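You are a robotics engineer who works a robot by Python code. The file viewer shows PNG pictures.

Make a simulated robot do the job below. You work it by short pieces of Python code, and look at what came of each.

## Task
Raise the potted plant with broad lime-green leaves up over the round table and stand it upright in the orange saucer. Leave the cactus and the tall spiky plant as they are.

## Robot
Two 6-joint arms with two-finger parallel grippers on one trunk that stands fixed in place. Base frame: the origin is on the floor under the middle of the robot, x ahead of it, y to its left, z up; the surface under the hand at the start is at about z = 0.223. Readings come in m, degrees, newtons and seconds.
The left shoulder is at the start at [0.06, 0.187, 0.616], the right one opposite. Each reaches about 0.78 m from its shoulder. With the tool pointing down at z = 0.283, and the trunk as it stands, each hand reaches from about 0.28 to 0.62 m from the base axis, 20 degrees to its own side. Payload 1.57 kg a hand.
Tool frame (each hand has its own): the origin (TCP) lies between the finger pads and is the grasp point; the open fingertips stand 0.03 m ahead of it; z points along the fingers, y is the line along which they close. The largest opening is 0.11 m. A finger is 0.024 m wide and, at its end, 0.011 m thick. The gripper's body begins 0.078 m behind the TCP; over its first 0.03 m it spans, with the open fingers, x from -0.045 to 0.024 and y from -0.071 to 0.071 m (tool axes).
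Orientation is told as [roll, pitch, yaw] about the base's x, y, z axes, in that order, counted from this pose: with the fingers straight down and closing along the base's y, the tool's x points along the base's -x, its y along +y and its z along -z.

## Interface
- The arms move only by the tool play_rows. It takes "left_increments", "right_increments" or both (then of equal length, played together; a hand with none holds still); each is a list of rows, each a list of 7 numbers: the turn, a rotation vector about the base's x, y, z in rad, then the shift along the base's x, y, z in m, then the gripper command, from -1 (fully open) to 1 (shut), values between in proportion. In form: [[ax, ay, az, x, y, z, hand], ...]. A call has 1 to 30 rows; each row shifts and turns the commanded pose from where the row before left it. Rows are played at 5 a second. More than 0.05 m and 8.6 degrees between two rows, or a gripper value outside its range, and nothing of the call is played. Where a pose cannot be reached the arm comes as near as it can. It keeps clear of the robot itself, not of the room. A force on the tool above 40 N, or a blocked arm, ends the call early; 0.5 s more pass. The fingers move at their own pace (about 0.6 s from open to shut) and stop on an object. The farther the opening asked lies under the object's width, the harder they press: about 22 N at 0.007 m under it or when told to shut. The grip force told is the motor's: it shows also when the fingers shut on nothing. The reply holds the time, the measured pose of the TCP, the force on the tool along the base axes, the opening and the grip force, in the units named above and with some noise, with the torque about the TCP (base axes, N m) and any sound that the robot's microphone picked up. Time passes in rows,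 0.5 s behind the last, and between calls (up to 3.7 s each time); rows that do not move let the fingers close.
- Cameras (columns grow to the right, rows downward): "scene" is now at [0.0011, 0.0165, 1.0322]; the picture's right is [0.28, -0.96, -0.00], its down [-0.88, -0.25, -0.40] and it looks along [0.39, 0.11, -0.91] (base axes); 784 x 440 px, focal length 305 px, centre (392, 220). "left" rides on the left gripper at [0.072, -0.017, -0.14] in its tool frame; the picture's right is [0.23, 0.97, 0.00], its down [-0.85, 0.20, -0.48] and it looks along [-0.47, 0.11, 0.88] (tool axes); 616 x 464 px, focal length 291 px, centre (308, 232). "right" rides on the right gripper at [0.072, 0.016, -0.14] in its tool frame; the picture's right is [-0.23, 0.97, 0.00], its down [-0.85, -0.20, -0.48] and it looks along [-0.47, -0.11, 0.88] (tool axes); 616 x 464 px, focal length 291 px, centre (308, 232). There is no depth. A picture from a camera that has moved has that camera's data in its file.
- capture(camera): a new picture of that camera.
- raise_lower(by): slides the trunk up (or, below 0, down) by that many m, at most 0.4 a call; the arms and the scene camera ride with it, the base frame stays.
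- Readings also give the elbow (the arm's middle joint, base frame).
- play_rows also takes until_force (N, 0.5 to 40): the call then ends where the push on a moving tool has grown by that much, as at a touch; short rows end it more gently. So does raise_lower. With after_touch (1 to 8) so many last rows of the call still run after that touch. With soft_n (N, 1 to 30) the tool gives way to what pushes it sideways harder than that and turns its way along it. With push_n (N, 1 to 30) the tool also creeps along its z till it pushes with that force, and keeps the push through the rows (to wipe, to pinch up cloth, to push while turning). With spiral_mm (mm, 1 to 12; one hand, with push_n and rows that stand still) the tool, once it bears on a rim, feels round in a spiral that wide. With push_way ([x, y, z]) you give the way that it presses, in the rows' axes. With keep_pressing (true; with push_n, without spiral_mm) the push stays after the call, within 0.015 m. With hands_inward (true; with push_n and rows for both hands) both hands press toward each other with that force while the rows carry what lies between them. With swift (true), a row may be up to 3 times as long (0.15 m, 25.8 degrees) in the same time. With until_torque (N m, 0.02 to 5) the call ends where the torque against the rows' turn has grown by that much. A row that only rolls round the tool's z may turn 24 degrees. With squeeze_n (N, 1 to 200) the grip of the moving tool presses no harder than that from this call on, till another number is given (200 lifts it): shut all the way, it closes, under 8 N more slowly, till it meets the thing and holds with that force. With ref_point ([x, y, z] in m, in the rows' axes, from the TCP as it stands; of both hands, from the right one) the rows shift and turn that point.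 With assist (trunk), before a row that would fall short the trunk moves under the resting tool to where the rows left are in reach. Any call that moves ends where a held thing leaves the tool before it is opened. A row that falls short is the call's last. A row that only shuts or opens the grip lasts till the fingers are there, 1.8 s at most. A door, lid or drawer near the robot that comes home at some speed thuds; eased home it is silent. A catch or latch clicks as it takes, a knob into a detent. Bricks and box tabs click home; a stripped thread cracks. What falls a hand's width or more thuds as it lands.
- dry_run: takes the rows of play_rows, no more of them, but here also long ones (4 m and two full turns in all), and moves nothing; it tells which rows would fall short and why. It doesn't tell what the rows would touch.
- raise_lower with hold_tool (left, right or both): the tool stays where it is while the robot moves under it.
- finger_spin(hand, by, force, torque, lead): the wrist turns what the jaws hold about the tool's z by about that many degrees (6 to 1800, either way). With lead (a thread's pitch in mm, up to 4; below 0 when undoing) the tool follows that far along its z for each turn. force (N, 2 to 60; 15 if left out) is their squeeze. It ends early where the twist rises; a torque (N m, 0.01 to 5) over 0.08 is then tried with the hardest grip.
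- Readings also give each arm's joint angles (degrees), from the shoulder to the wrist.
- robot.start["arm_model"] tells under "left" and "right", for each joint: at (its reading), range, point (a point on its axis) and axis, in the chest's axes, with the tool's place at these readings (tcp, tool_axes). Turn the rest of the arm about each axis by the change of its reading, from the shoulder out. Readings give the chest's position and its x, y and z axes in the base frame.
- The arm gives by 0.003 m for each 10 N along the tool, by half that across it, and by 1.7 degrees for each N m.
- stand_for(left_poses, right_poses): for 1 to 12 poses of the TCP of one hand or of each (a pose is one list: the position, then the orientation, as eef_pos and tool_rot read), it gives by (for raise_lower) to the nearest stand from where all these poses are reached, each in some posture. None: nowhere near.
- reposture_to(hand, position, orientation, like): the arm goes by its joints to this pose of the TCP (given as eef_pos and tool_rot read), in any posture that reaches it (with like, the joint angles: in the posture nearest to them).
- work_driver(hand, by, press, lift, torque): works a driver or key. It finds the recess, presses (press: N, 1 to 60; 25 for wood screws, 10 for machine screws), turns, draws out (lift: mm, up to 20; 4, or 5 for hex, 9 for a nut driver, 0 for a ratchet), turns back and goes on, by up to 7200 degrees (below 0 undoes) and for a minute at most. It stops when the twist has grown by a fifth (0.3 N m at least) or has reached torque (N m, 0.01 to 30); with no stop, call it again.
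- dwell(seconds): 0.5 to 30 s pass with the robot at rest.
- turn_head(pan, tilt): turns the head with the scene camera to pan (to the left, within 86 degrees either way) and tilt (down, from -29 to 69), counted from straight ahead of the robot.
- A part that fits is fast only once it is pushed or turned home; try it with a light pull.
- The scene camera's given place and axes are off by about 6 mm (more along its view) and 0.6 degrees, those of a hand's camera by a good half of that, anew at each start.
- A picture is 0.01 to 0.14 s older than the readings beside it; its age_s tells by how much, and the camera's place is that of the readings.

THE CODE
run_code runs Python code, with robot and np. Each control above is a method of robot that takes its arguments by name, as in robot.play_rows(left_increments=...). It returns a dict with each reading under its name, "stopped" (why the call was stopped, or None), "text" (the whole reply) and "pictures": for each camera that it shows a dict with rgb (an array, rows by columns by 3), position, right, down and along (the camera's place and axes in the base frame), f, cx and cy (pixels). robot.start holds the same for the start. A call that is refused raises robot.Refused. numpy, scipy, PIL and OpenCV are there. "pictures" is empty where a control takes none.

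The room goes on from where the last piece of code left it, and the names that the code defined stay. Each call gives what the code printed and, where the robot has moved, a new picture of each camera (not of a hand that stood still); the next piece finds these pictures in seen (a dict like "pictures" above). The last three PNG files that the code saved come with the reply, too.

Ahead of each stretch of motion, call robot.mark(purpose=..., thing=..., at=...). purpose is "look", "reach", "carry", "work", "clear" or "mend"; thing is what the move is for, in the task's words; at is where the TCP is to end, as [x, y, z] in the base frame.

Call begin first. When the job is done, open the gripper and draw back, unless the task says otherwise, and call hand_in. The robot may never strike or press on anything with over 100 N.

Request:
begin()

```text
The code runs in /workdir/runs/start0.
time: 0.0
left_eef_pos: [0.4843, 0.0808, 0.5224]
left_tool_rot: [0.0, 0.1, 0.0]
left_wrist_force: [0.4, -0.6, -0.2]
left_ft_torque: [-0.03, 0.02, 0.01]
left_finger_gap: 0.1098
left_grasp_force: 0.1
left_joint angles: [-14.2, 34.9, 0.0, 77.4, 0.0, 67.7, 14.2]
left_elbow: [0.2436, 0.1417, 0.8309]
right_eef_pos: [0.4749, -0.3022, 0.5074]
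right_tool_rot: [0.0, 0.1, 0.0]
right_wrist_force: [-0.2, -0.3, -0.3]
right_ft_torque: [0.01, 0.01, -0.02]
right_finger_gap: 0.11
right_grasp_force: 0.0
right_joint angles: [15.4, 34.3, 0.0, 82.0, 0.0, 63.7, -15.4]
right_elbow: [0.2424, -0.2401, 0.8332]
trunk travel left (down, up): [-0.144, 0.846]
chest position: [0.0017, -0.0008, 0.6166]
chest axes: [[1.0, 0.0, -0.0017], [0.0, 1.0, 0.0006], [0.0017, -0.0006, 1.0]]
head pan, tilt: [16.1, 66.0]
at 0 s; pictures: scene, right, left
```

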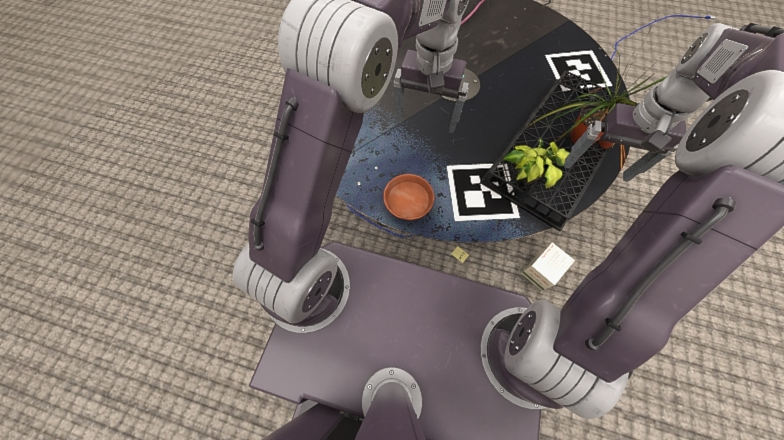

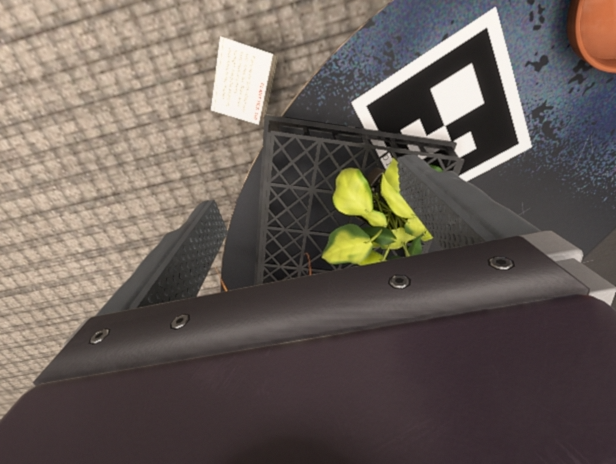

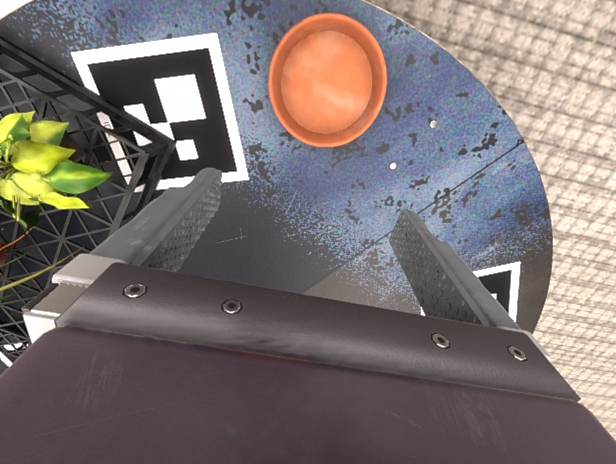

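```python
from PIL import Image
import numpy as np
P=robot.start['pictures']
for k,v in P.items():
    print(k,{a:(np.round(b,4).tolist() if not isinstance(b,str) else b) for a,b in v.items() if a!='rgb'})
def crop(p,box,s,name):
    im=Image.fromarray(p['rgb']).crop(box)
    im=im.resize((int(im.width*s),int(im.height*s)),Image.BICUBIC); im.save(name)
crop(P['scene'],(460,40,680,250),5,'a.png')
crop(P['right'],(230,100,480,310),4,'b.png')
crop(P['left'],(0,20,260,320),3.5,'c.png')
print(robot.start['arm_model'])
```

```text
scene {'position': [0.0011, 0.0165, 1.0322], 'right': [0.2776, -0.9607, -0.001], 'down': [-0.8786, -0.2535, -0.4049], 'along': [0.3887, 0.1133, -0.9144], 'f': 305.0, 'cx': 392.0, 'cy': 220.0, 'age_s': 0.025}
right {'position': [0.4034, -0.2851, 0.6486], 'right': [0.2274, 0.9738, 0.0023], 'down': [0.8554, -0.2009, 0.4775], 'along': [0.4655, -0.1067, -0.8786], 'f': 290.7, 'cx': 308.0, 'cy': 232.0, 'age_s': 0.035}
left {'position': [0.4136, 0.0642, 0.6615], 'right': [-0.2295, 0.9733, 0.0022], 'down': [0.8552, 0.2005, 0.4779], 'along': [0.4647, 0.1115, -0.8785], 'f': 290.7, 'cx': 308.0, 'cy': 232.0, 'age_s': 0.018}
{'left': {'at': [-14.15, 34.87, 0.0, 77.39, -0.02, 67.7, 14.17], 'range': [[-129.0, 129.0], [-18.0, 155.0], [0.0, 0.0], [2.0, 147.0], [-164.0, 164.0], [-55.0, 115.0], [-172.0, 172.0]], 'point': [[0.0591, 0.1877, -0.0997], [0.059, 0.1877, 0.0003], [0.1064, 0.1758, 0.0707], [0.2435, 0.1412, 0.216], [0.328, 0.12, 0.2166], [0.4814, 0.0812, 0.1521], [0.4816, 0.0812, 0.0821]], 'axis': [[-0.0017, 0.0006, 1.0], [0.2445, 0.9697, -0.0002], [0.0, 0.0, 0.0], [0.2445, 0.9697, -0.0002], [-0.898, 0.2265, 0.3772], [0.2446, 0.9696, 0.0001], [-0.0024, 0.0004, 1.0]], 'slides': [False, False, False, False, False, False, False], 'tcp': [0.482, 0.0811, -0.0909], 'tool_axes':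 [[-1.0, -0.0002, -0.0024], [-0.0002, 1.0, -0.0004], [0.0024, -0.0004, -1.0]]}, 'right': {'at': [15.36, 34.3, 0.0, 81.97, 0.01, 63.7, -15.37], 'range': [[-129.0, 129.0], [-18.0, 155.0], [0.0, 0.0], [2.0, 147.0], [-164.0, 164.0], [-55.0, 115.0], [-172.0, 172.0]], 'point': [[0.0591, -0.1871, -0.0995], [0.059, -0.187, 0.0005], [0.1054, -0.1997, 0.0714], [0.2404, -0.2368, 0.2181], [0.3242, -0.2598, 0.2126], [0.4721, -0.3005, 0.1372], [0.4723, -0.3005, 0.0672]], 'axis': [[0.0017, -0.0006, -1.0], [0.2649, 0.9643, -0.0001], [0.0, 0.0, 0.0], [0.2649, 0.9643, -0.0001], [0.8654, -0.2378, -0.441], [0.265, 0.9643, 0.0], [0.0022, -0.0006, -1.0]], 'slides': [False, False, False, False, False, False, False], 'tcp': [0.4727, -0.3006, -0.1058], 'tool_axes': [[-1.0, -0.0001, -0.0022], [-0.0001, 1.0, -0.0006], [0.0022, -0.0006, -1.0]]}}
at 0 s; pictures: a.png, b.png, c.png
```

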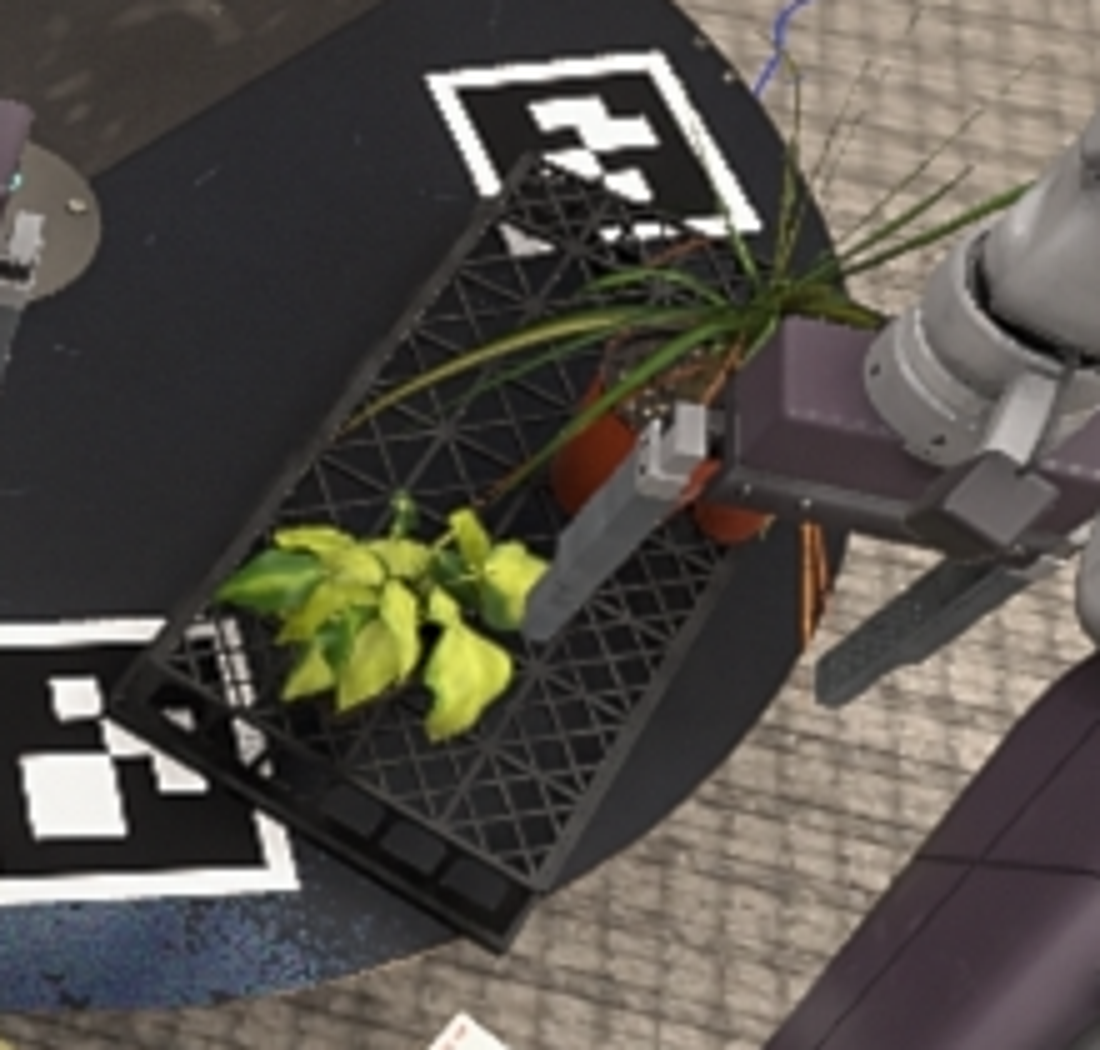

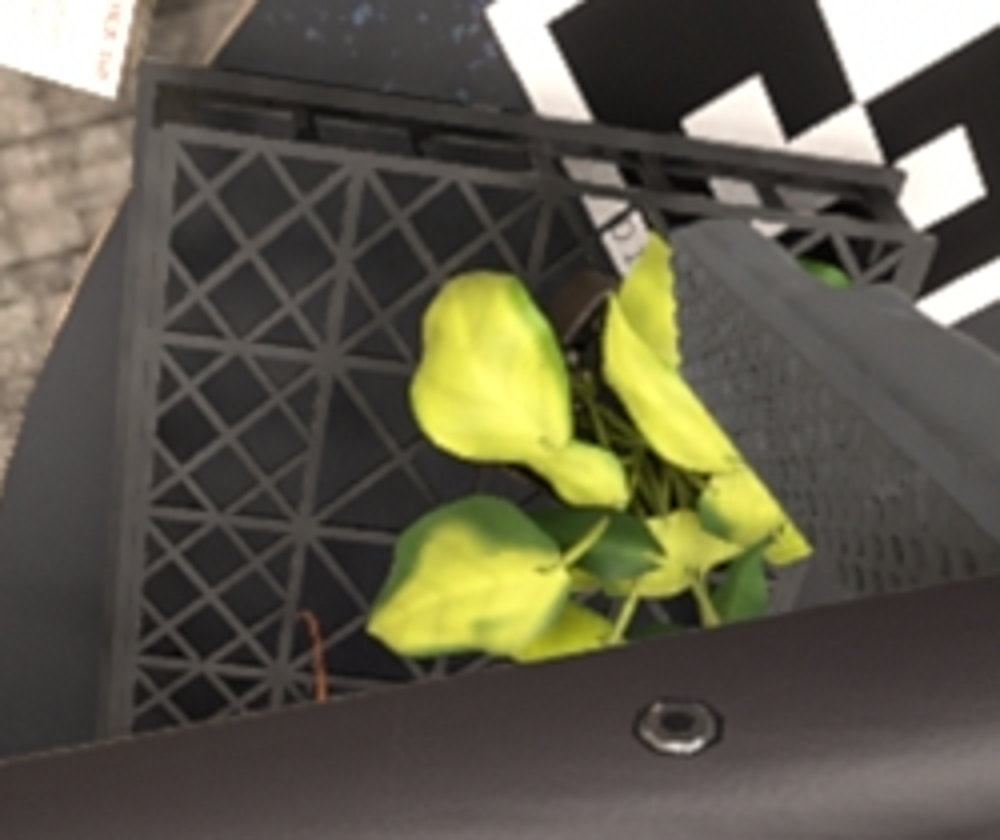

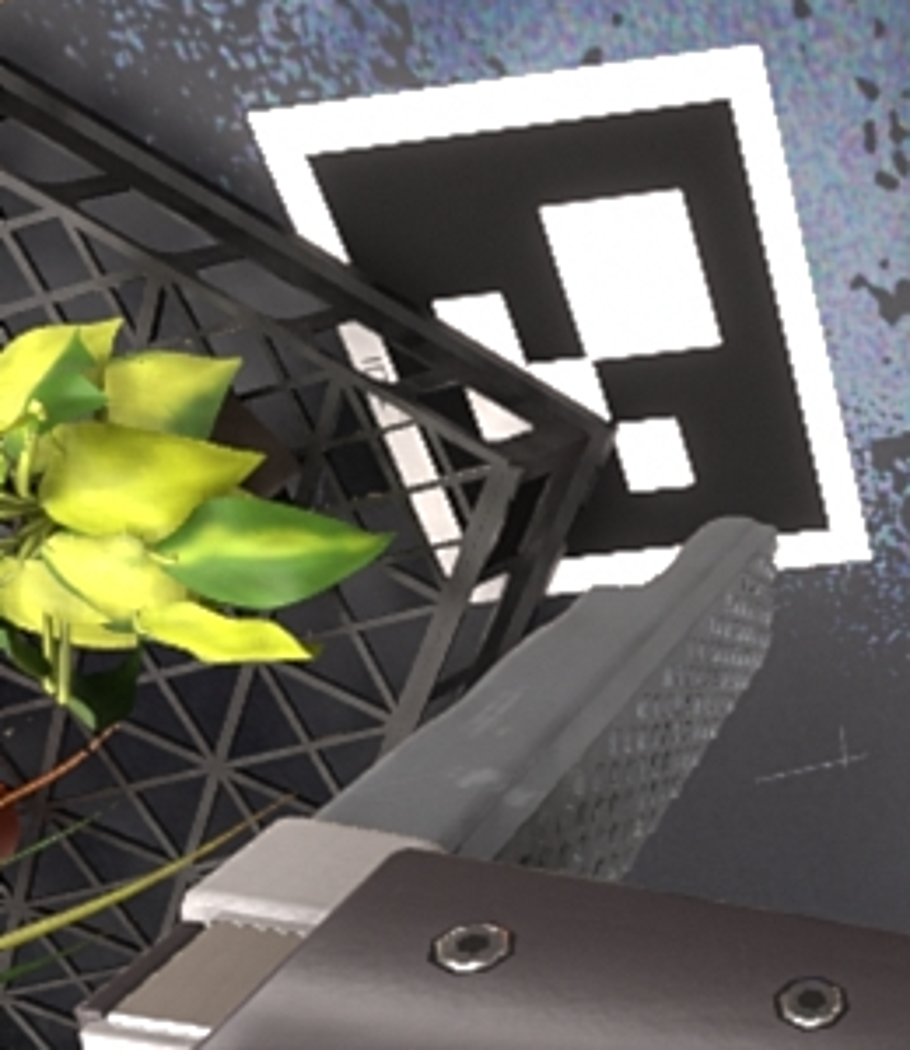

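```python
def ray(p,u,v):
    d=np.array(p['along'])+np.array(p['right'])*(u-p['cx'])/p['f']+np.array(p['down'])*(v-p['cy'])/p['f']
    return np.array(p['position']),d/np.linalg.norm(d)
def onz(p,u,v,z):
    o,d=ray(p,u,v); return o+d*(z-o[2])/d[2]
def tri(*obs):
    A=np.zeros((3,3));b=np.zeros(3);R=[]
    for p,u,v in obs:
        o,d=ray(p,u,v);M=np.eye(3)-np.outer(d,d);A+=M;b+=M@o;R.append((o,M))
    x=np.linalg.solve(A,b)
    return np.round(x,4),[round(float(np.linalg.norm(M@(x-o))),4) for o,M in R]
def proj(p,X):
    d=np.asarray(X)-np.array(p['position'])
    z=d@np.array(p['along'])
    return np.stack([p['cx']+p['f']*(d@np.array(p['right']))/z,p['cy']+p['f']*(d@np.array(p['down']))/z],-1)
S,R,L=P['scene'],P['right'],P['left']
s=lambda x,y:(S,460+x/5,40+y/5)
r=lambda x,y:(R,230+x/4,100+y/4)
l=lambda x,y:(L,x/3.5,20+y/3.5)
print('marker ctr',tri(s(103,720),r(858,104),l(588,358)))
print('marker corner',tri(s(298,888),r(487,12),l(248,113)))
print('crate top corner',tri(s(150,655),r(935,238),l(517,465)))
print('crate bottom corner',tri(s(110,712),r(905,172),l(612,428)))
print('crate top corner2',tri(s(545,890),r(150,125)))
print('crate bottom corner2',tri(s(503,952),r(142,62)))
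print('green leaf tip',tri(s(217,595),l(392,540)))
print('leaf tip',tri(s(275,535),l(315,657)))
print('leaf tip',tri(s(283,697),l(242,358)))
print('leaf tip',tri(s(338,710),l(122,320),r(655,232)))
print('leaf tip',tri(s(278,640),l(265,457)))
print('leaf big',tri(s(435,740),r(490,272)))
print('saucer',tri((S,408.5,197),(L,327.5,80)))
crop(S,(370,160,450,235),10,'a.png')
crop(L,(250,0,410,160),6,'b.png')
im=(255*(R['rgb']/255.)**0.5).astype(np.uint8)
crop({'rgb':im},(310,140,450,280),7,'c.png')
```

```text
marker ctr (array([ 0.5152, -0.1115,  0.2362]), [0.0109, 0.0112, 0.0018])
marker corner (array([ 0.4546, -0.2358,  0.2248]), [0.0015, 0.0045, 0.0048])
crate top corner (array([ 0.5436, -0.1162,  0.2861]), [0.0031, 0.0039, 0.0039])
crate bottom corner (array([ 0.5362, -0.1049,  0.2345]), [0.0068, 0.0042, 0.0064])
crate top corner2 (array([ 0.4508, -0.343 ,  0.2929]), [0.0011, 0.0011])
crate bottom corner2 (array([ 0.4382, -0.3488,  0.2386]), [0.0011, 0.0011])
green leaf tip (array([ 0.574 , -0.1442,  0.3144]), [0.0003, 0.0003])
leaf tip (array([ 0.6217, -0.1701,  0.3203]), [0.0015, 0.0015])
leaf tip (array([ 0.5237, -0.1909,  0.3063]), [0.0007, 0.0007])
leaf tip (array([ 0.5096, -0.2116,  0.3261]), [0.0025, 0.0052, 0.0046])
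leaf tip (array([ 0.5519, -0.1806,  0.3172]), [0.0005, 0.0005])
leaf big (array([ 0.4997, -0.2596,  0.3369]), [0.0031, 0.0031])
saucer (array([0.4144, 0.0887, 0.2547]), [0.0014, 0.0014])
at 0 s; pictures: a.png, b.png, c.png
```

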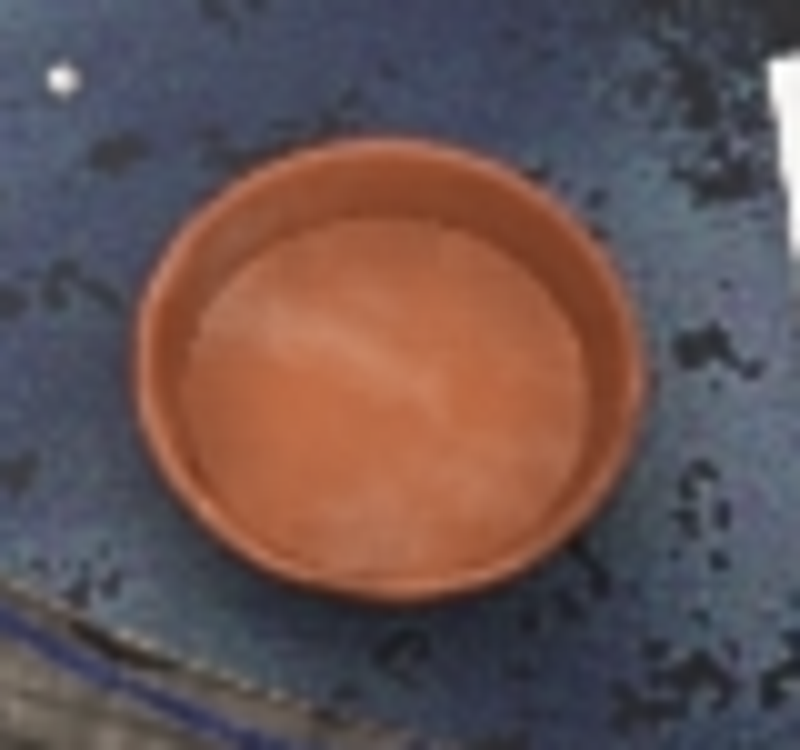

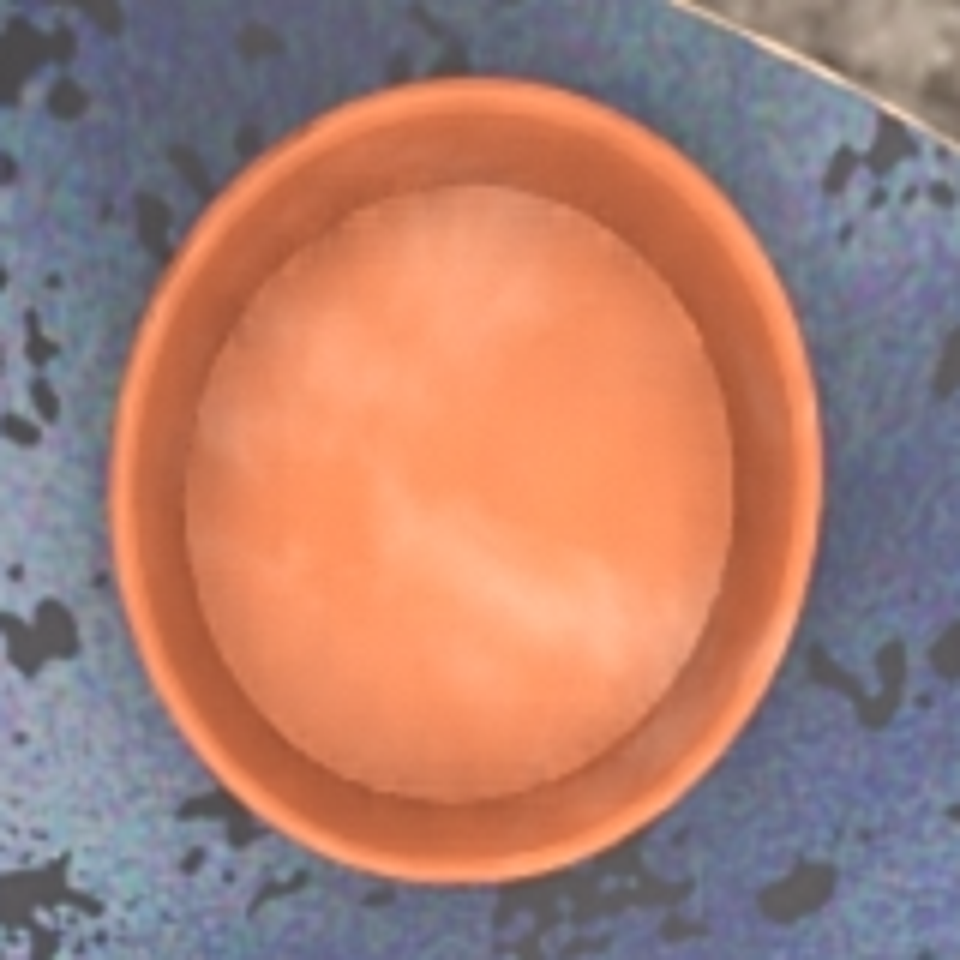

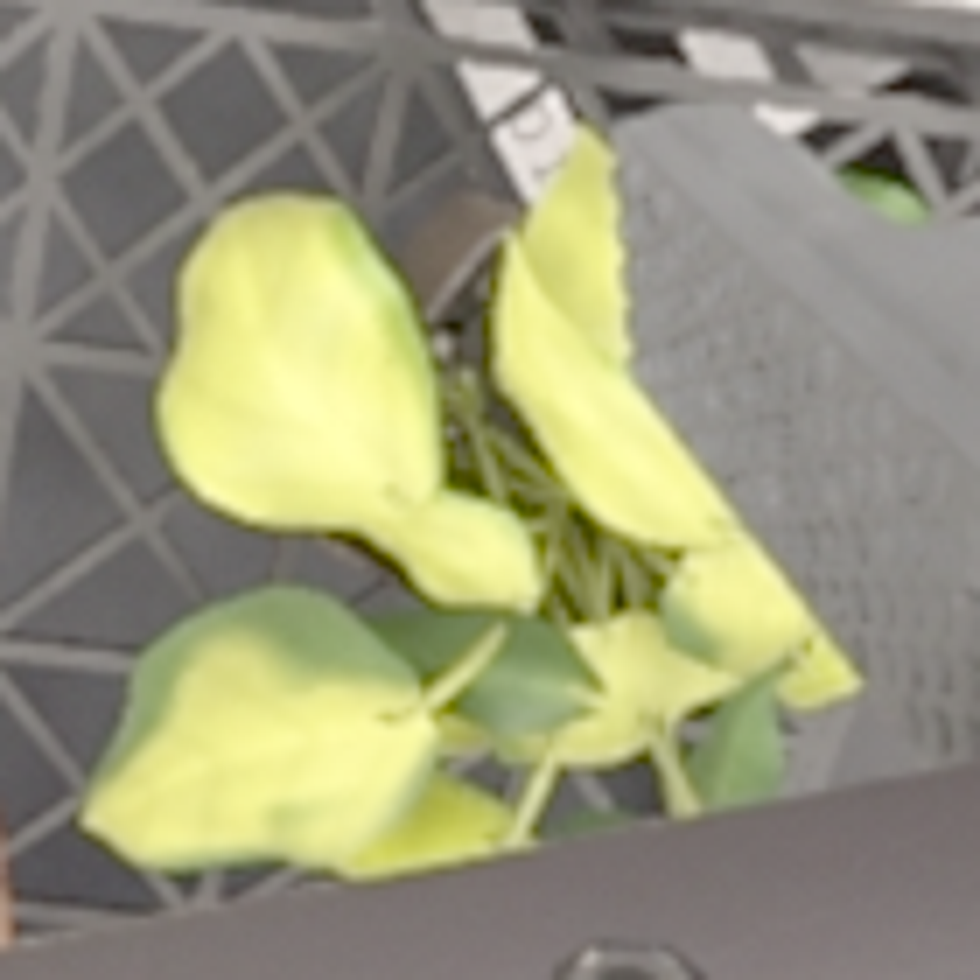

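```python
def avg(cam,n=8):
    ims=[]
    for i in range(n):
        p=robot.capture(camera=cam)['pictures'][cam]; ims.append(p['rgb'].astype(float))
    p=dict(p); p['f32']=np.mean(ims,0); p['rgb']=p['f32'].round().astype(np.uint8); return p
S,R,L=avg('scene'),avg('right'),avg('left')
def gcrop(p,box,s,name,g=0.55):
    a=p.get('f32',p['rgb'])
    im=Image.fromarray((255*(a/255.)**g).astype(np.uint8)).crop(box)
    im=im.resize((int(im.width*s),int(im.height*s)),Image.LANCZOS); im.save(name); return im
print(tri(s(445,432),l(218,768)))
print(tri(s(490,745),r(330,360)))
gcrop(S,(470,60,650,240),6,'a.png')
gcrop(R,(240,105,470,300),5,'b.png')
gcrop(L,(0,60,190,300),5,'c.png')
```

```text
(array([ 0.7293, -0.2575,  0.2879]), [0.0194, 0.0194])
(array([ 0.5333, -0.3085,  0.2927]), [0.0002, 0.0002])
at 0 s; pictures: a.png, b.png, c.png
```

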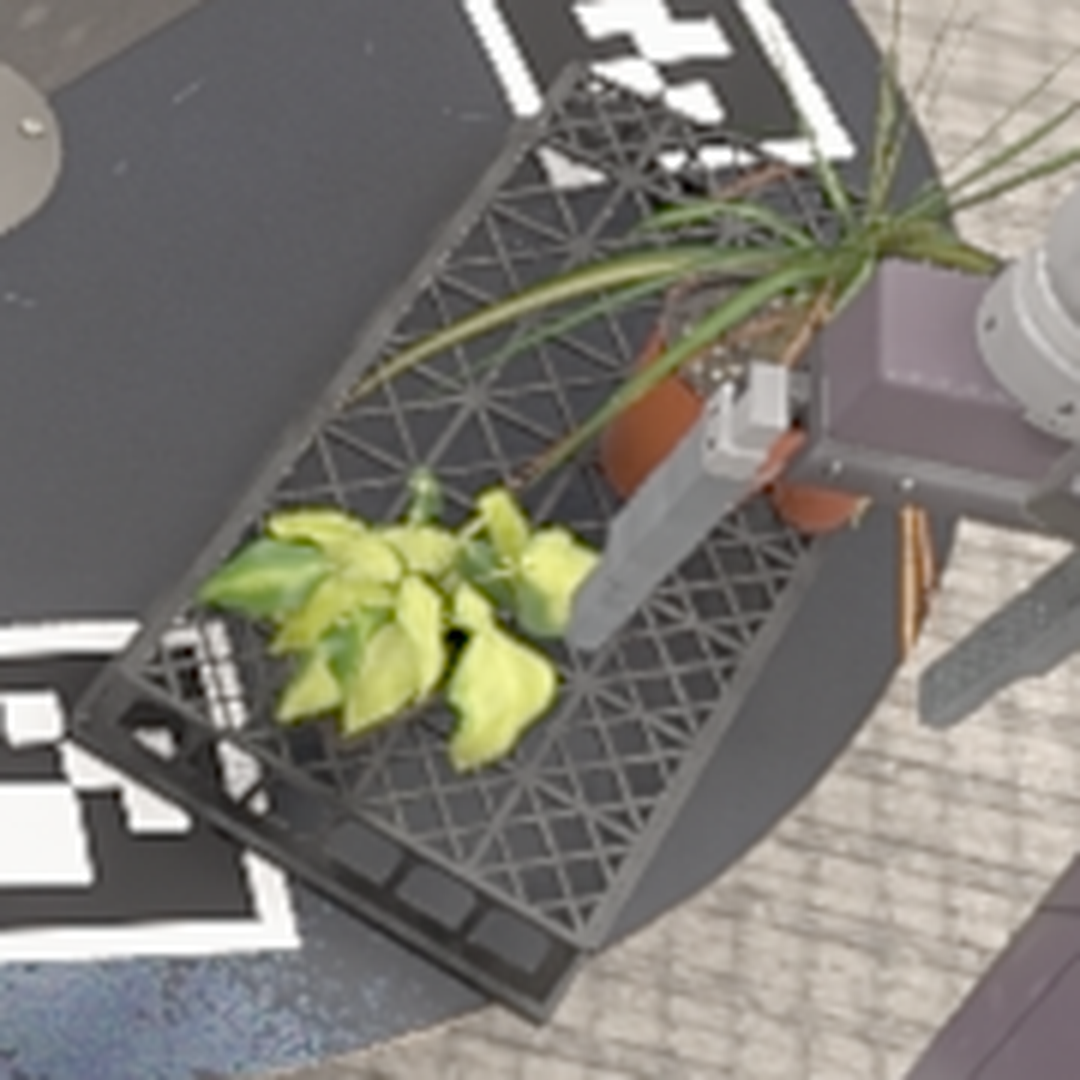

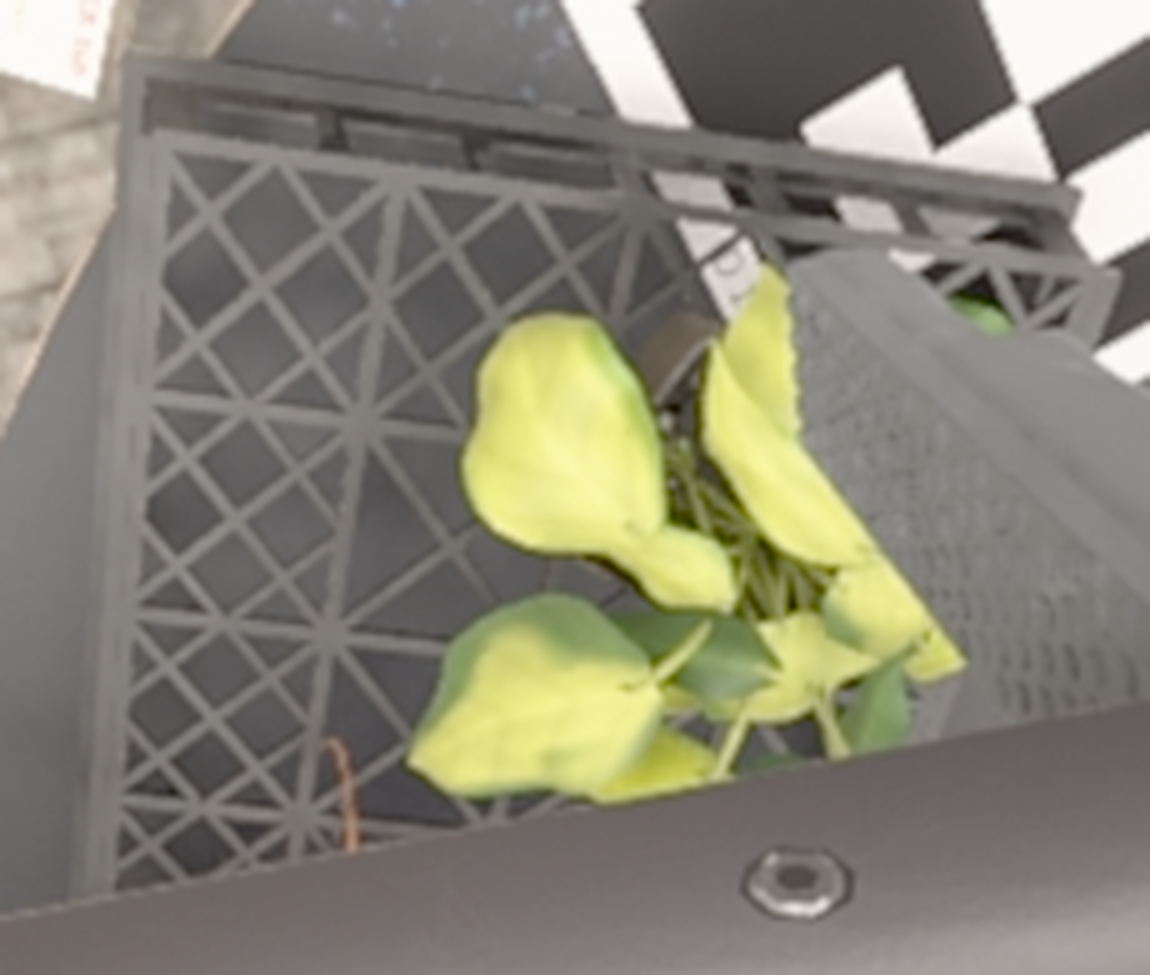

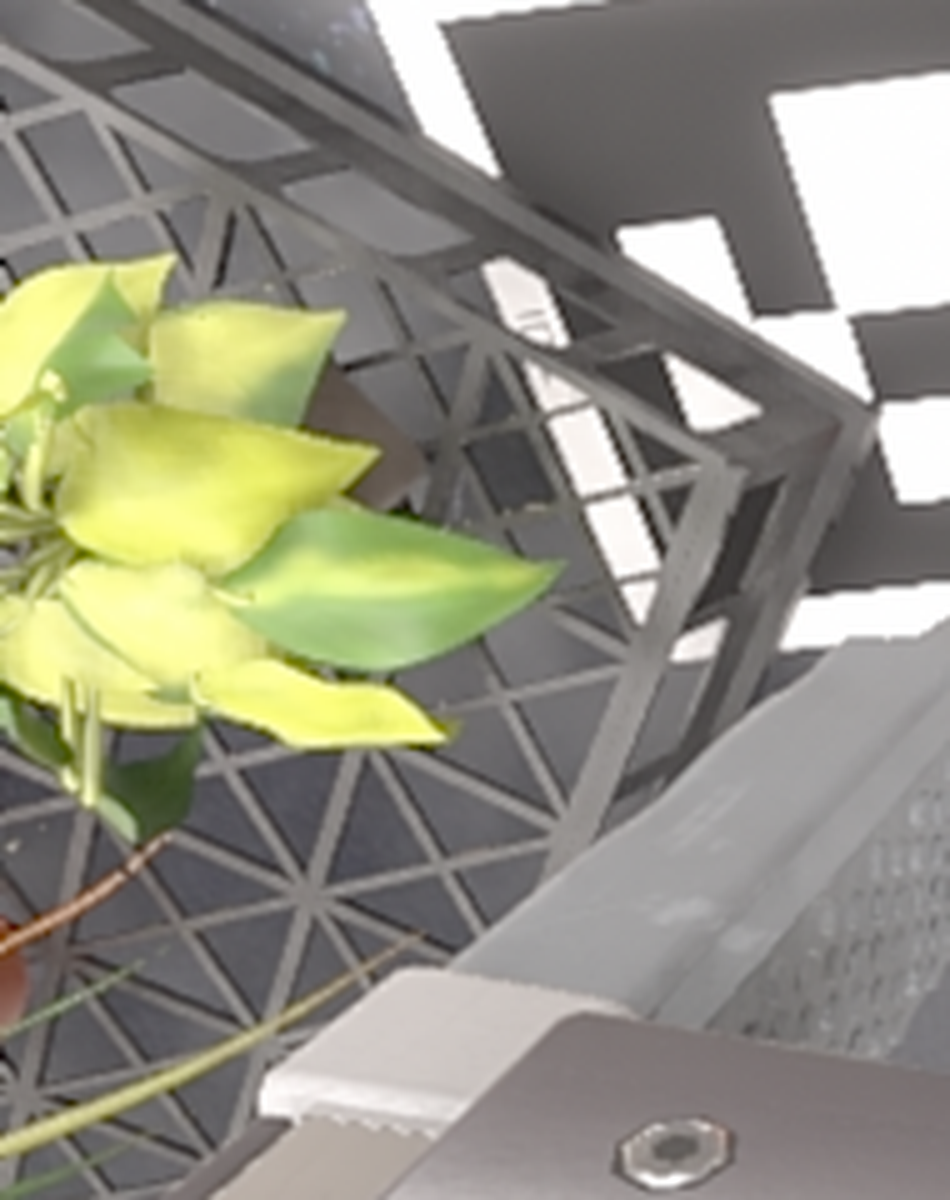

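```python
gcrop(S,(340,140,540,240),6,'a.png',0.8)
gcrop(R,(330,0,616,200),4,'b.png',0.8)
gcrop(L,(50,0,460,220),3,'c.png',0.8)
```

```text
at 0 s; pictures: a.png, b.png, c.png
```

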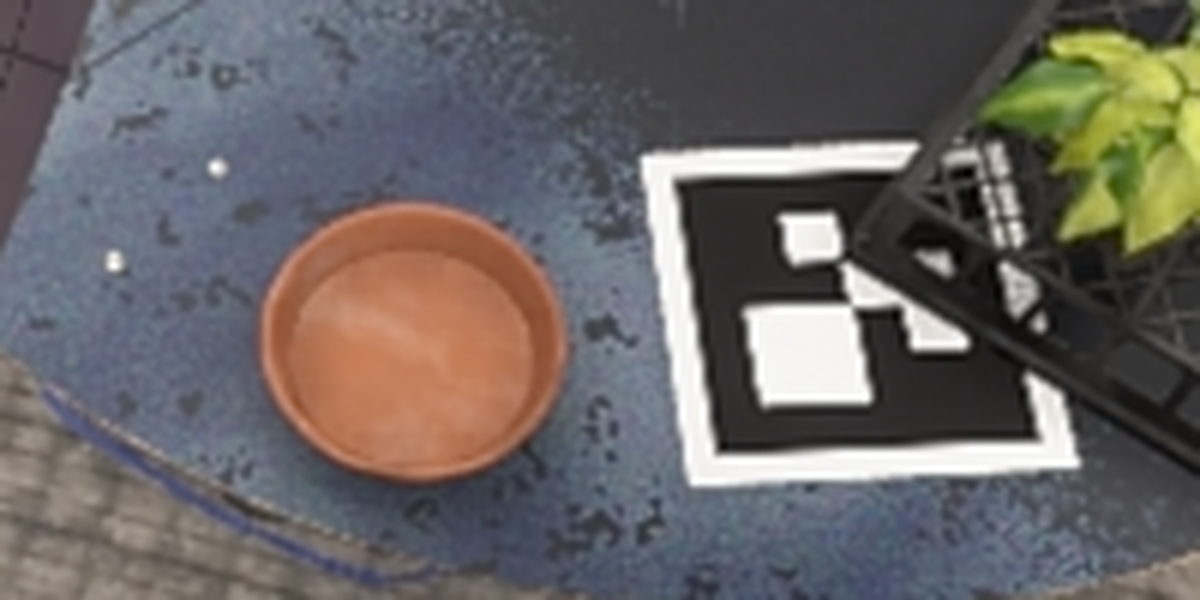

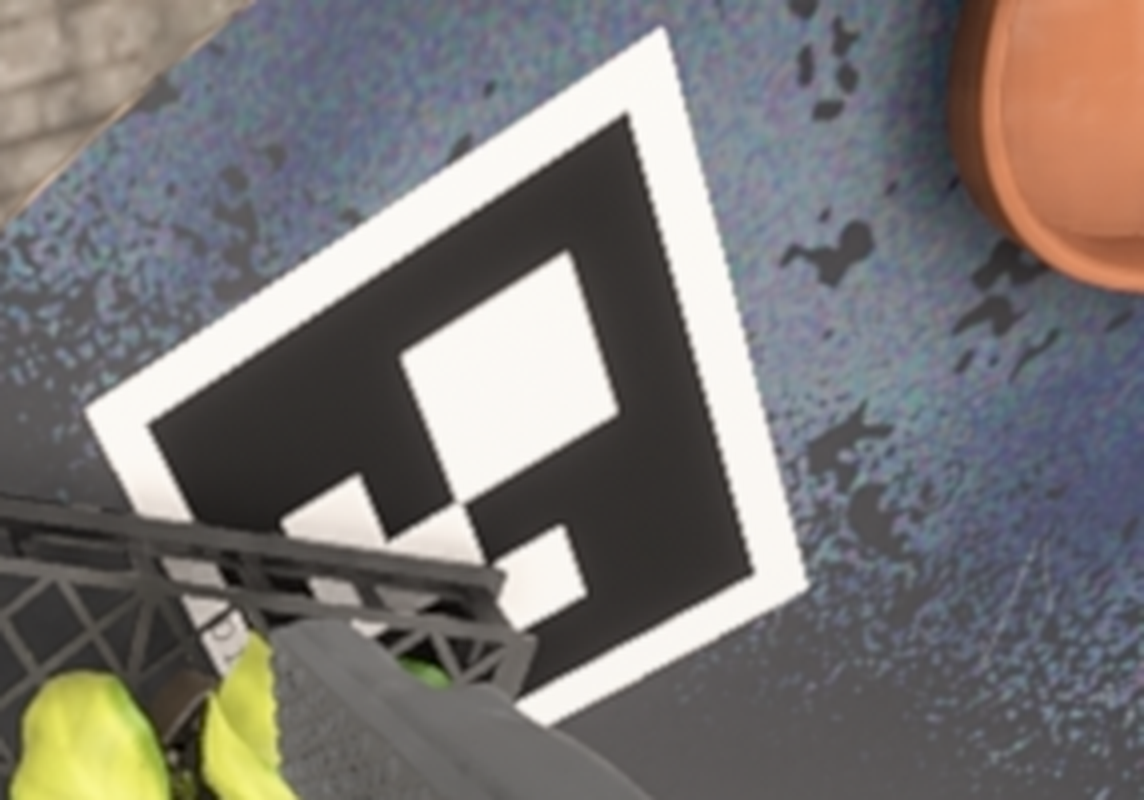

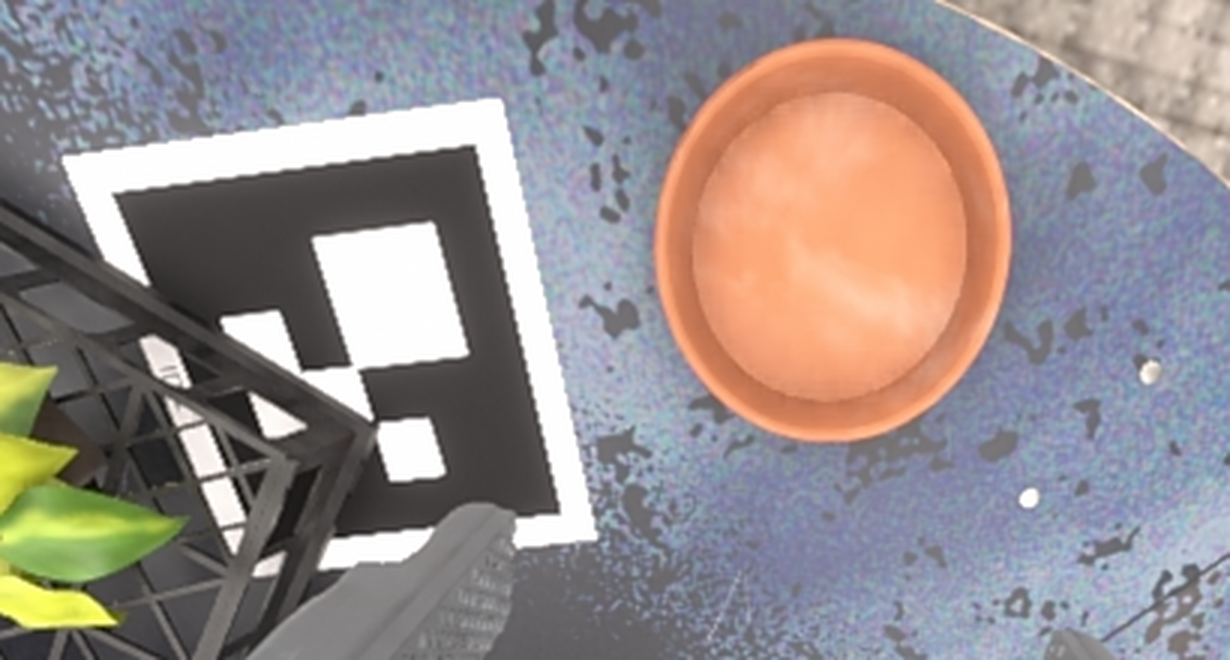

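```python
from scipy.optimize import least_squares
from scipy.spatial.transform import Rotation as Rot
import cv2
fs=lambda x,y:('S',340+x/6,140+y/6)
fr=lambda x,y:('R',330+x/4,y/4)
fl=lambda x,y:('L',50+x/3,y/3)
gs=lambda x,y:('S',470+x/6,60+y/6)
gr=lambda x,y:('R',240+x/5,105+y/5)
gl=lambda x,y:('L',x/5,60+y/5)
tab=[[fs(690,487),fr(664,26),fl(502,98)],
[fs(1080,466),fr(84,410),fl(62,157)],
[fs(640,156),fr(809,586),fl(597,540)],
[fs(719,453),fr(628,113),fl(476,146)],
[fs(1040,438),fr(148,426),fl(116,194)],
[fs(677,181),fr(753,574),fl(559,513)],
[fs(762,406),fr(569,250),fl(434,222)],
[fs(873,402),fr(401,355),fl(313,237)],
[fs(745,307),fr(620,412),fl(468,354)],
[fs(853,304),fr(460,502),fl(355,366)]]
oth=[[fs(218,167),fl(1029,497)],[fs(115,262),fl(1150,371)],
[gs(590,950),gr(150,132)],[gs(540,1025),gr(125,52)],[gs(72,730),gr(1083,188),gl(875,410)],[gs(120,660),gr(1120,268),gl(742,465)],
[gs(528,780),gr(362,422)],[gs(583,688),gr(330,637)]]
cams0={'S':S,'R':R,'L':L}
def adj(p,x):
    q=dict(p);Rm=Rot.from_rotvec(x[3:6]).as_matrix()
    q['position']=np.array(p['position'])+x[:3]
    for k in('right','down','along'):q[k]=Rm@np.array(p[k])
    return q
allp=tab+oth
X0=np.array([tri(*[(cams0[c],u,v) for c,u,v in o])[0] for o in allp]);print(X0)
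def res(x):
    C={k:adj(cams0[k],x[6*i:6*i+6]) for i,k in enumerate('SRL')}
    X=x[19:].reshape(-1,3);r=[]
    for j,o in enumerate(allp):
        for c,u,v in o:r+=list((proj(C[c],X[j])-[u,v])/(0.4 if j<len(tab) else 0.8))
        if j<len(tab):r.append((X[j,2]-x[18])/0.0003)
    r.append((x[18]-0.2235)/0.002)
    for i,sc in enumerate((1,.55,.55)):
        r+=list(x[6*i:6*i+3]/(0.004*sc))+list(x[6*i+3:6*i+6]/(0.007*sc))
    return np.array(r)
sol=least_squares(res,np.r_[np.zeros(18),0.223,X0.ravel()])
print(np.round(sol.x[:18].reshape(3,6),4),sol.x[18],sol.cost);print(np.round(sol.x[19:].reshape(-1,3),4))
C={k:adj(cams0[k],sol.x[6*i:6*i+6]) for i,k in enumerate('SRL')}
T=lambda *o:tri(*[(C[c],u,v) for c,u,v in o])
print('green',T(gs(198,597),gl(568,565)))
print('tip',T(gs(268,525),gl(460,728)))
print('tip',T(gs(278,720),gl(346,312)))
print('tip',T(gs(345,737),gl(175,255),gr(772,262)))
print('tip',T(gs(272,650),gl(380,452)))
print('big',T(gs(462,772),gr(560,312)))
def ortho(p,z,xr=(0.42,0.80),yr=(-0.42,-0.06),ppm=1500,g=0.6):
    xs=np.arange(xr[1],xr[0],-1/ppm);ys=np.arange(yr[1],yr[0],-1/ppm)
    Y,X=np.meshgrid(ys,xs);uv=proj(p,np.stack([X,Y,np.full_like(X,z)],-1)).astype(np.float32)-0.5
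    im=cv2.remap((255*(p['rgb']/255.)**g).astype(np.uint8),uv[...,0],uv[...,1],cv2.INTER_CUBIC)
    for x in np.arange(np.ceil(xr[0]*20)/20,xr[1],0.05):
        for y in np.arange(np.ceil(yr[0]*20)/20,yr[1],0.05):
            c=(int((yr[1]-y)*ppm),int((xr[1]-x)*ppm));cv2.circle(im,c,2,(255,0,0),-1)
        cv2.putText(im,'%.2f'%x,(0,int((xr[1]-x)*ppm)),0,0.4,(0,255,255))
    for y in np.arange(np.ceil(yr[0]*20)/20,yr[1],0.05):cv2.putText(im,'%.2f'%y,(int((yr[1]-y)*ppm)-20,12),0,0.4,(0,255,255))
    return im
Image.fromarray(np.hstack([ortho(C[k],0.288) for k in 'SRL'])).save('a.png')
```

```text
[[ 0.3907 -0.0566  0.2266]
 [ 0.4544 -0.2366  0.2246]
 [ 0.5696  0.0067  0.2267]
 [ 0.4104 -0.066   0.2284]
 [ 0.464  -0.2162  0.2243]
 [ 0.5599 -0.0143  0.2273]
 [ 0.4427 -0.0816  0.2271]
 [ 0.461  -0.1336  0.2255]
 [ 0.4945 -0.0633  0.2278]
 [ 0.5121 -0.115   0.2263]
 [ 0.5016  0.2152  0.2281]
 [ 0.4321  0.2482  0.2293]
 [ 0.4513 -0.3416  0.2905]
 [ 0.4386 -0.3496  0.2343]
 [ 0.5359 -0.1044  0.2362]
 [ 0.5436 -0.1154  0.2874]
 [ 0.5326 -0.3092  0.2902]
 [ 0.5941 -0.3325  0.2867]]
[[-0.0027  0.002   0.0031  0.0005 -0.0002  0.0039]
 [ 0.003  -0.0001 -0.0019 -0.0001 -0.0052 -0.0005]
 [-0.0022 -0.0005 -0.0006 -0.0009  0.0035 -0.003 ]] 0.22485836276901075 17.30937423025729
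[[ 0.3914 -0.0558  0.2248]
 [ 0.4545 -0.2361  0.2249]
 [ 0.571   0.0075  0.2248]
 [ 0.4109 -0.0649  0.225 ]
 [ 0.4641 -0.2157  0.2248]
 [ 0.5615 -0.0131  0.2248]
 [ 0.4435 -0.0808  0.2249]
 [ 0.4616 -0.1329  0.2248]
 [ 0.4954 -0.0627  0.225 ]
 [ 0.5127 -0.1145  0.2249]
 [ 0.4993  0.2171  0.2272]
 [ 0.4298  0.2506  0.2277]
 [ 0.457  -0.3427  0.2824]
 [ 0.4439 -0.3519  0.2244]
 [ 0.537  -0.1026  0.2334]
 [ 0.5438 -0.1153  0.2844]
 [ 0.5406 -0.3096  0.2813]
 [ 0.6045 -0.3337  0.2765]]
green (array([ 0.5626, -0.1364,  0.3261]), [0.0009, 0.0009])
tip (array([ 0.6081, -0.1613,  0.3321]), [0.0003, 0.0003])
tip (array([ 0.5164, -0.1848,  0.3149]), [0.0012, 0.0012])
tip (array([ 0.5086, -0.2107,  0.326 ]), [0.0015, 0.0014, 0.0006])
tip (array([ 0.543 , -0.1734,  0.3278]), [0.0004, 0.0004])
big (array([ 0.5055, -0.26  ,  0.3277]), [0.0037, 0.0037])
at 0 s; pictures: a.png
```

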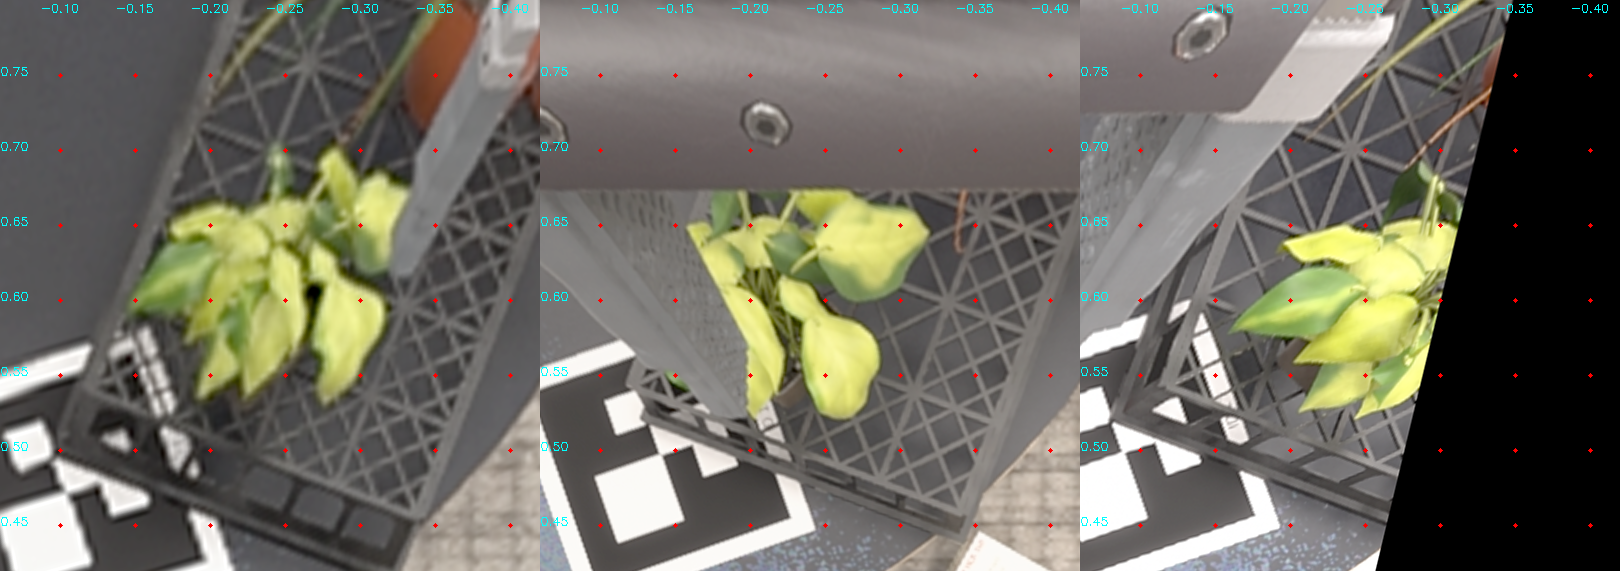

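```python
AM=robot.start['arm_model']['right']
print([k for k in robot.start.keys()])
chest=np.array(robot.start['chest position']);CA=np.array(robot.start['chest axes']).T
def fk(q,dz=0,full=False):
    Rm=np.eye(3);t=np.zeros(3);pts=[]
    for i in range(7):
        a=np.array(AM['axis'][i]);p=np.array(AM['point'][i])
        pts.append(chest+[0,0,dz]+CA@(Rm@p+t))
        if not a.any():continue
        Ri=Rot.from_rotvec(a/np.linalg.norm(a)*np.radians(q[i]-AM['at'][i])).as_matrix()
        t=t+Rm@(p-Ri@p);Rm=Rm@Ri
    pos=chest+[0,0,dz]+CA@(Rm@np.array(AM['tcp'])+t);Ro=CA@Rm@np.array(AM['tool_axes']).T
    return (pos,Ro,pts) if full else (pos,Ro)
idx=[0,1,3,4,5,6];rng=np.array(AM['range'])
def ik(pos,Ro,q0,dz=0):
    def f(x):
        q=np.zeros(7);q[idx]=x;p,Rr=fk(q,dz)
        return np.r_[(p-pos)*10,Rot.from_matrix(Rr@Ro.T).as_rotvec()]
    so=least_squares(f,np.clip(np.array(q0,float)[idx],rng[idx,0]+.01,rng[idx,1]-.01),bounds=(rng[idx,0],rng[idx,1]))
    q=np.zeros(7);q[idx]=so.x;return q,np.sqrt(2*so.cost)
def side(head,tilt):
    h,t=np.radians([head,tilt])
    z=np.array([np.cos(t)*np.cos(h),np.cos(t)*np.sin(h),-np.sin(t)]);x=np.array([np.sin(t)*np.cos(h),np.sin(t)*np.sin(h),np.cos(t)])
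    return np.stack([x,np.cross(z,x),z],1)
R0=np.diag([-1.,1,-1])
rpy2R=lambda a:Rot.from_euler('xyz',a,degrees=True).as_matrix()@R0
R2rpy=lambda M:Rot.from_matrix(M@R0.T).as_euler('xyz',degrees=True)
q0=np.array(AM['at']);print(fk(q0))
for name,pos,hd in [('pre',(0.452,-0.314,0.33),38),('g',(0.562,-0.228,0.312),38),('g20',(0.562,-0.228,0.312),20),('g55',(0.562,-0.228,0.312),55),('up',(0.55,-0.228,0.42),38),('over',(0.414,0.089,0.40),70),('s',(0.414,0.089,0.258),70),('s85',(0.414,0.089,0.258),85),('s60',(0.414,0.089,0.258),60)]:
    for r5 in (110,-110):
        q,e=ik(np.array(pos),side(hd,20),[30,70,0,90,r5,70,0])
        if e<1e-3:print(name,np.round(q),np.round(fk(q,0,True)[2][5],3),np.round(fk(q,0,True)[2][3],3))
print(T(('S',553,243),('R',259,125)),T(('S',575,258),('R',211,109)),T(('S',553,285),('R',221,37)))
# saucer
def fitc(pts):
    pts=np.array(pts);A=np.c_[2*pts[:,:2],np.ones(len(pts))];k=np.linalg.lstsq(A,(pts[:,:2]**2).sum(1),rcond=None)[0]
    return np.round([k[0],k[1],np.sqrt(k[2]+k[0]**2+k[1]**2)],4)
for z in (0.245,0.25,0.255,0.26):
    print(z,fitc([onz(C['L'],250+x/6,y/6,z) for x,y in[(470,76),(823,465),(460,884),(109,490)]]),fitc([onz(C['S'],370+x/10,160+y/10,z) for x,y in[(390,136),(648,375),(400,603),(134,370)]]), np.round([np.linalg.norm(onz(C['R'],*fr(x,y)[1:],z)[:2]-[0.4125,0.0885]) for x,y in[(980,110),(1005,225),(1100,285)]],4))
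print(fitc([onz(C['L'],250+x/6,y/6,0.229) for x,y in[(470,184),(734,485),(455,802),(186,500)]]))
```

```text
['stopped', 'text', 'time', 'left_eef_pos', 'left_tool_rot', 'left_wrist_force', 'left_ft_torque', 'left_finger_gap', 'left_grasp_force', 'left_joint angles', 'left_elbow', 'right_eef_pos', 'right_tool_rot', 'right_wrist_force', 'right_ft_torque', 'right_finger_gap', 'right_grasp_force', 'right_joint angles', 'right_elbow', 'trunk travel left (down, up)', 'chest position', 'chest axes', 'head pan, tilt', 'pictures', 'arm_model']
(array([ 0.47422014, -0.30133652,  0.50981605]), array([[-1.00000374e+00, -1.01020000e-04,  5.00000000e-04],
       [-9.86800000e-05,  1.00000036e+00,  0.00000000e+00],
       [-5.00060000e-04,  1.70000000e-07, -1.00000410e+00]]))
pre [ 52.  75.   0. 100.  89.  70.   6.] [ 0.272 -0.455  0.413] [ 0.237 -0.411  0.66 ]
g [ 29.  80.   0.  89. 108.  66.  11.] [ 0.382 -0.369  0.395] [ 0.311 -0.329  0.635]
g20 [ 22.  77.   0. 105. 138.  72.  -1.] [ 0.347 -0.306  0.395] [ 0.325 -0.297  0.648]
g55 [32. 86.  0. 66. 83. 71. 30.] [ 0.431 -0.415  0.395] [ 0.306 -0.338  0.602]
up [ 30.  59.   0. 106. 106.  65.  15.] [ 0.37  -0.369  0.503] [ 0.286 -0.32   0.737]
over [-13.  59.   0. 124. 124.  72.  -3.] [ 0.336 -0.126  0.483] [ 0.316 -0.13   0.736]
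s [-13.  88.   0. 101. 125.  75.  -7.] [ 0.336 -0.126  0.341] [ 0.34  -0.125  0.595]
s85 [ -8.  89.   0.  87. 102.  69.   4.] [ 0.394 -0.138  0.341] [ 0.344 -0.146  0.59 ]
s85 [ -8.  89.   0.  87. 102.  69.   4.] [ 0.394 -0.138  0.341] [ 0.344 -0.146  0.59 ]
s60 [-18.  88.   0. 107. 141.  82. -10.] [ 0.3   -0.109  0.341] [ 0.333 -0.098  0.592]
(array([ 0.4676, -0.3894,  0.0938]), [0.001, 0.001]) (array([ 0.4237, -0.4525,  0.1171]), [0.0027, 0.0027]) (array([ 0.3284, -0.4054,  0.0889]), [0.0024, 0.0024])
0.245 [0.418  0.0918 0.0761] [0.4219 0.0917 0.0765] [0.069  0.0743 0.0784]
0.25 [0.418  0.0915 0.0752] [0.4192 0.0912 0.076 ] [0.0726 0.0767 0.0788]
0.255 [0.4179 0.0911 0.0743] [0.4165 0.0907 0.0755] [0.0762 0.0792 0.0794]
0.26 [0.4178 0.0908 0.0733] [0.4138 0.0903 0.075 ] [0.0798 0.0819 0.0803]
[0.4179 0.0915 0.0606]
at 0 s; pictures: none, as the robot has not moved
```

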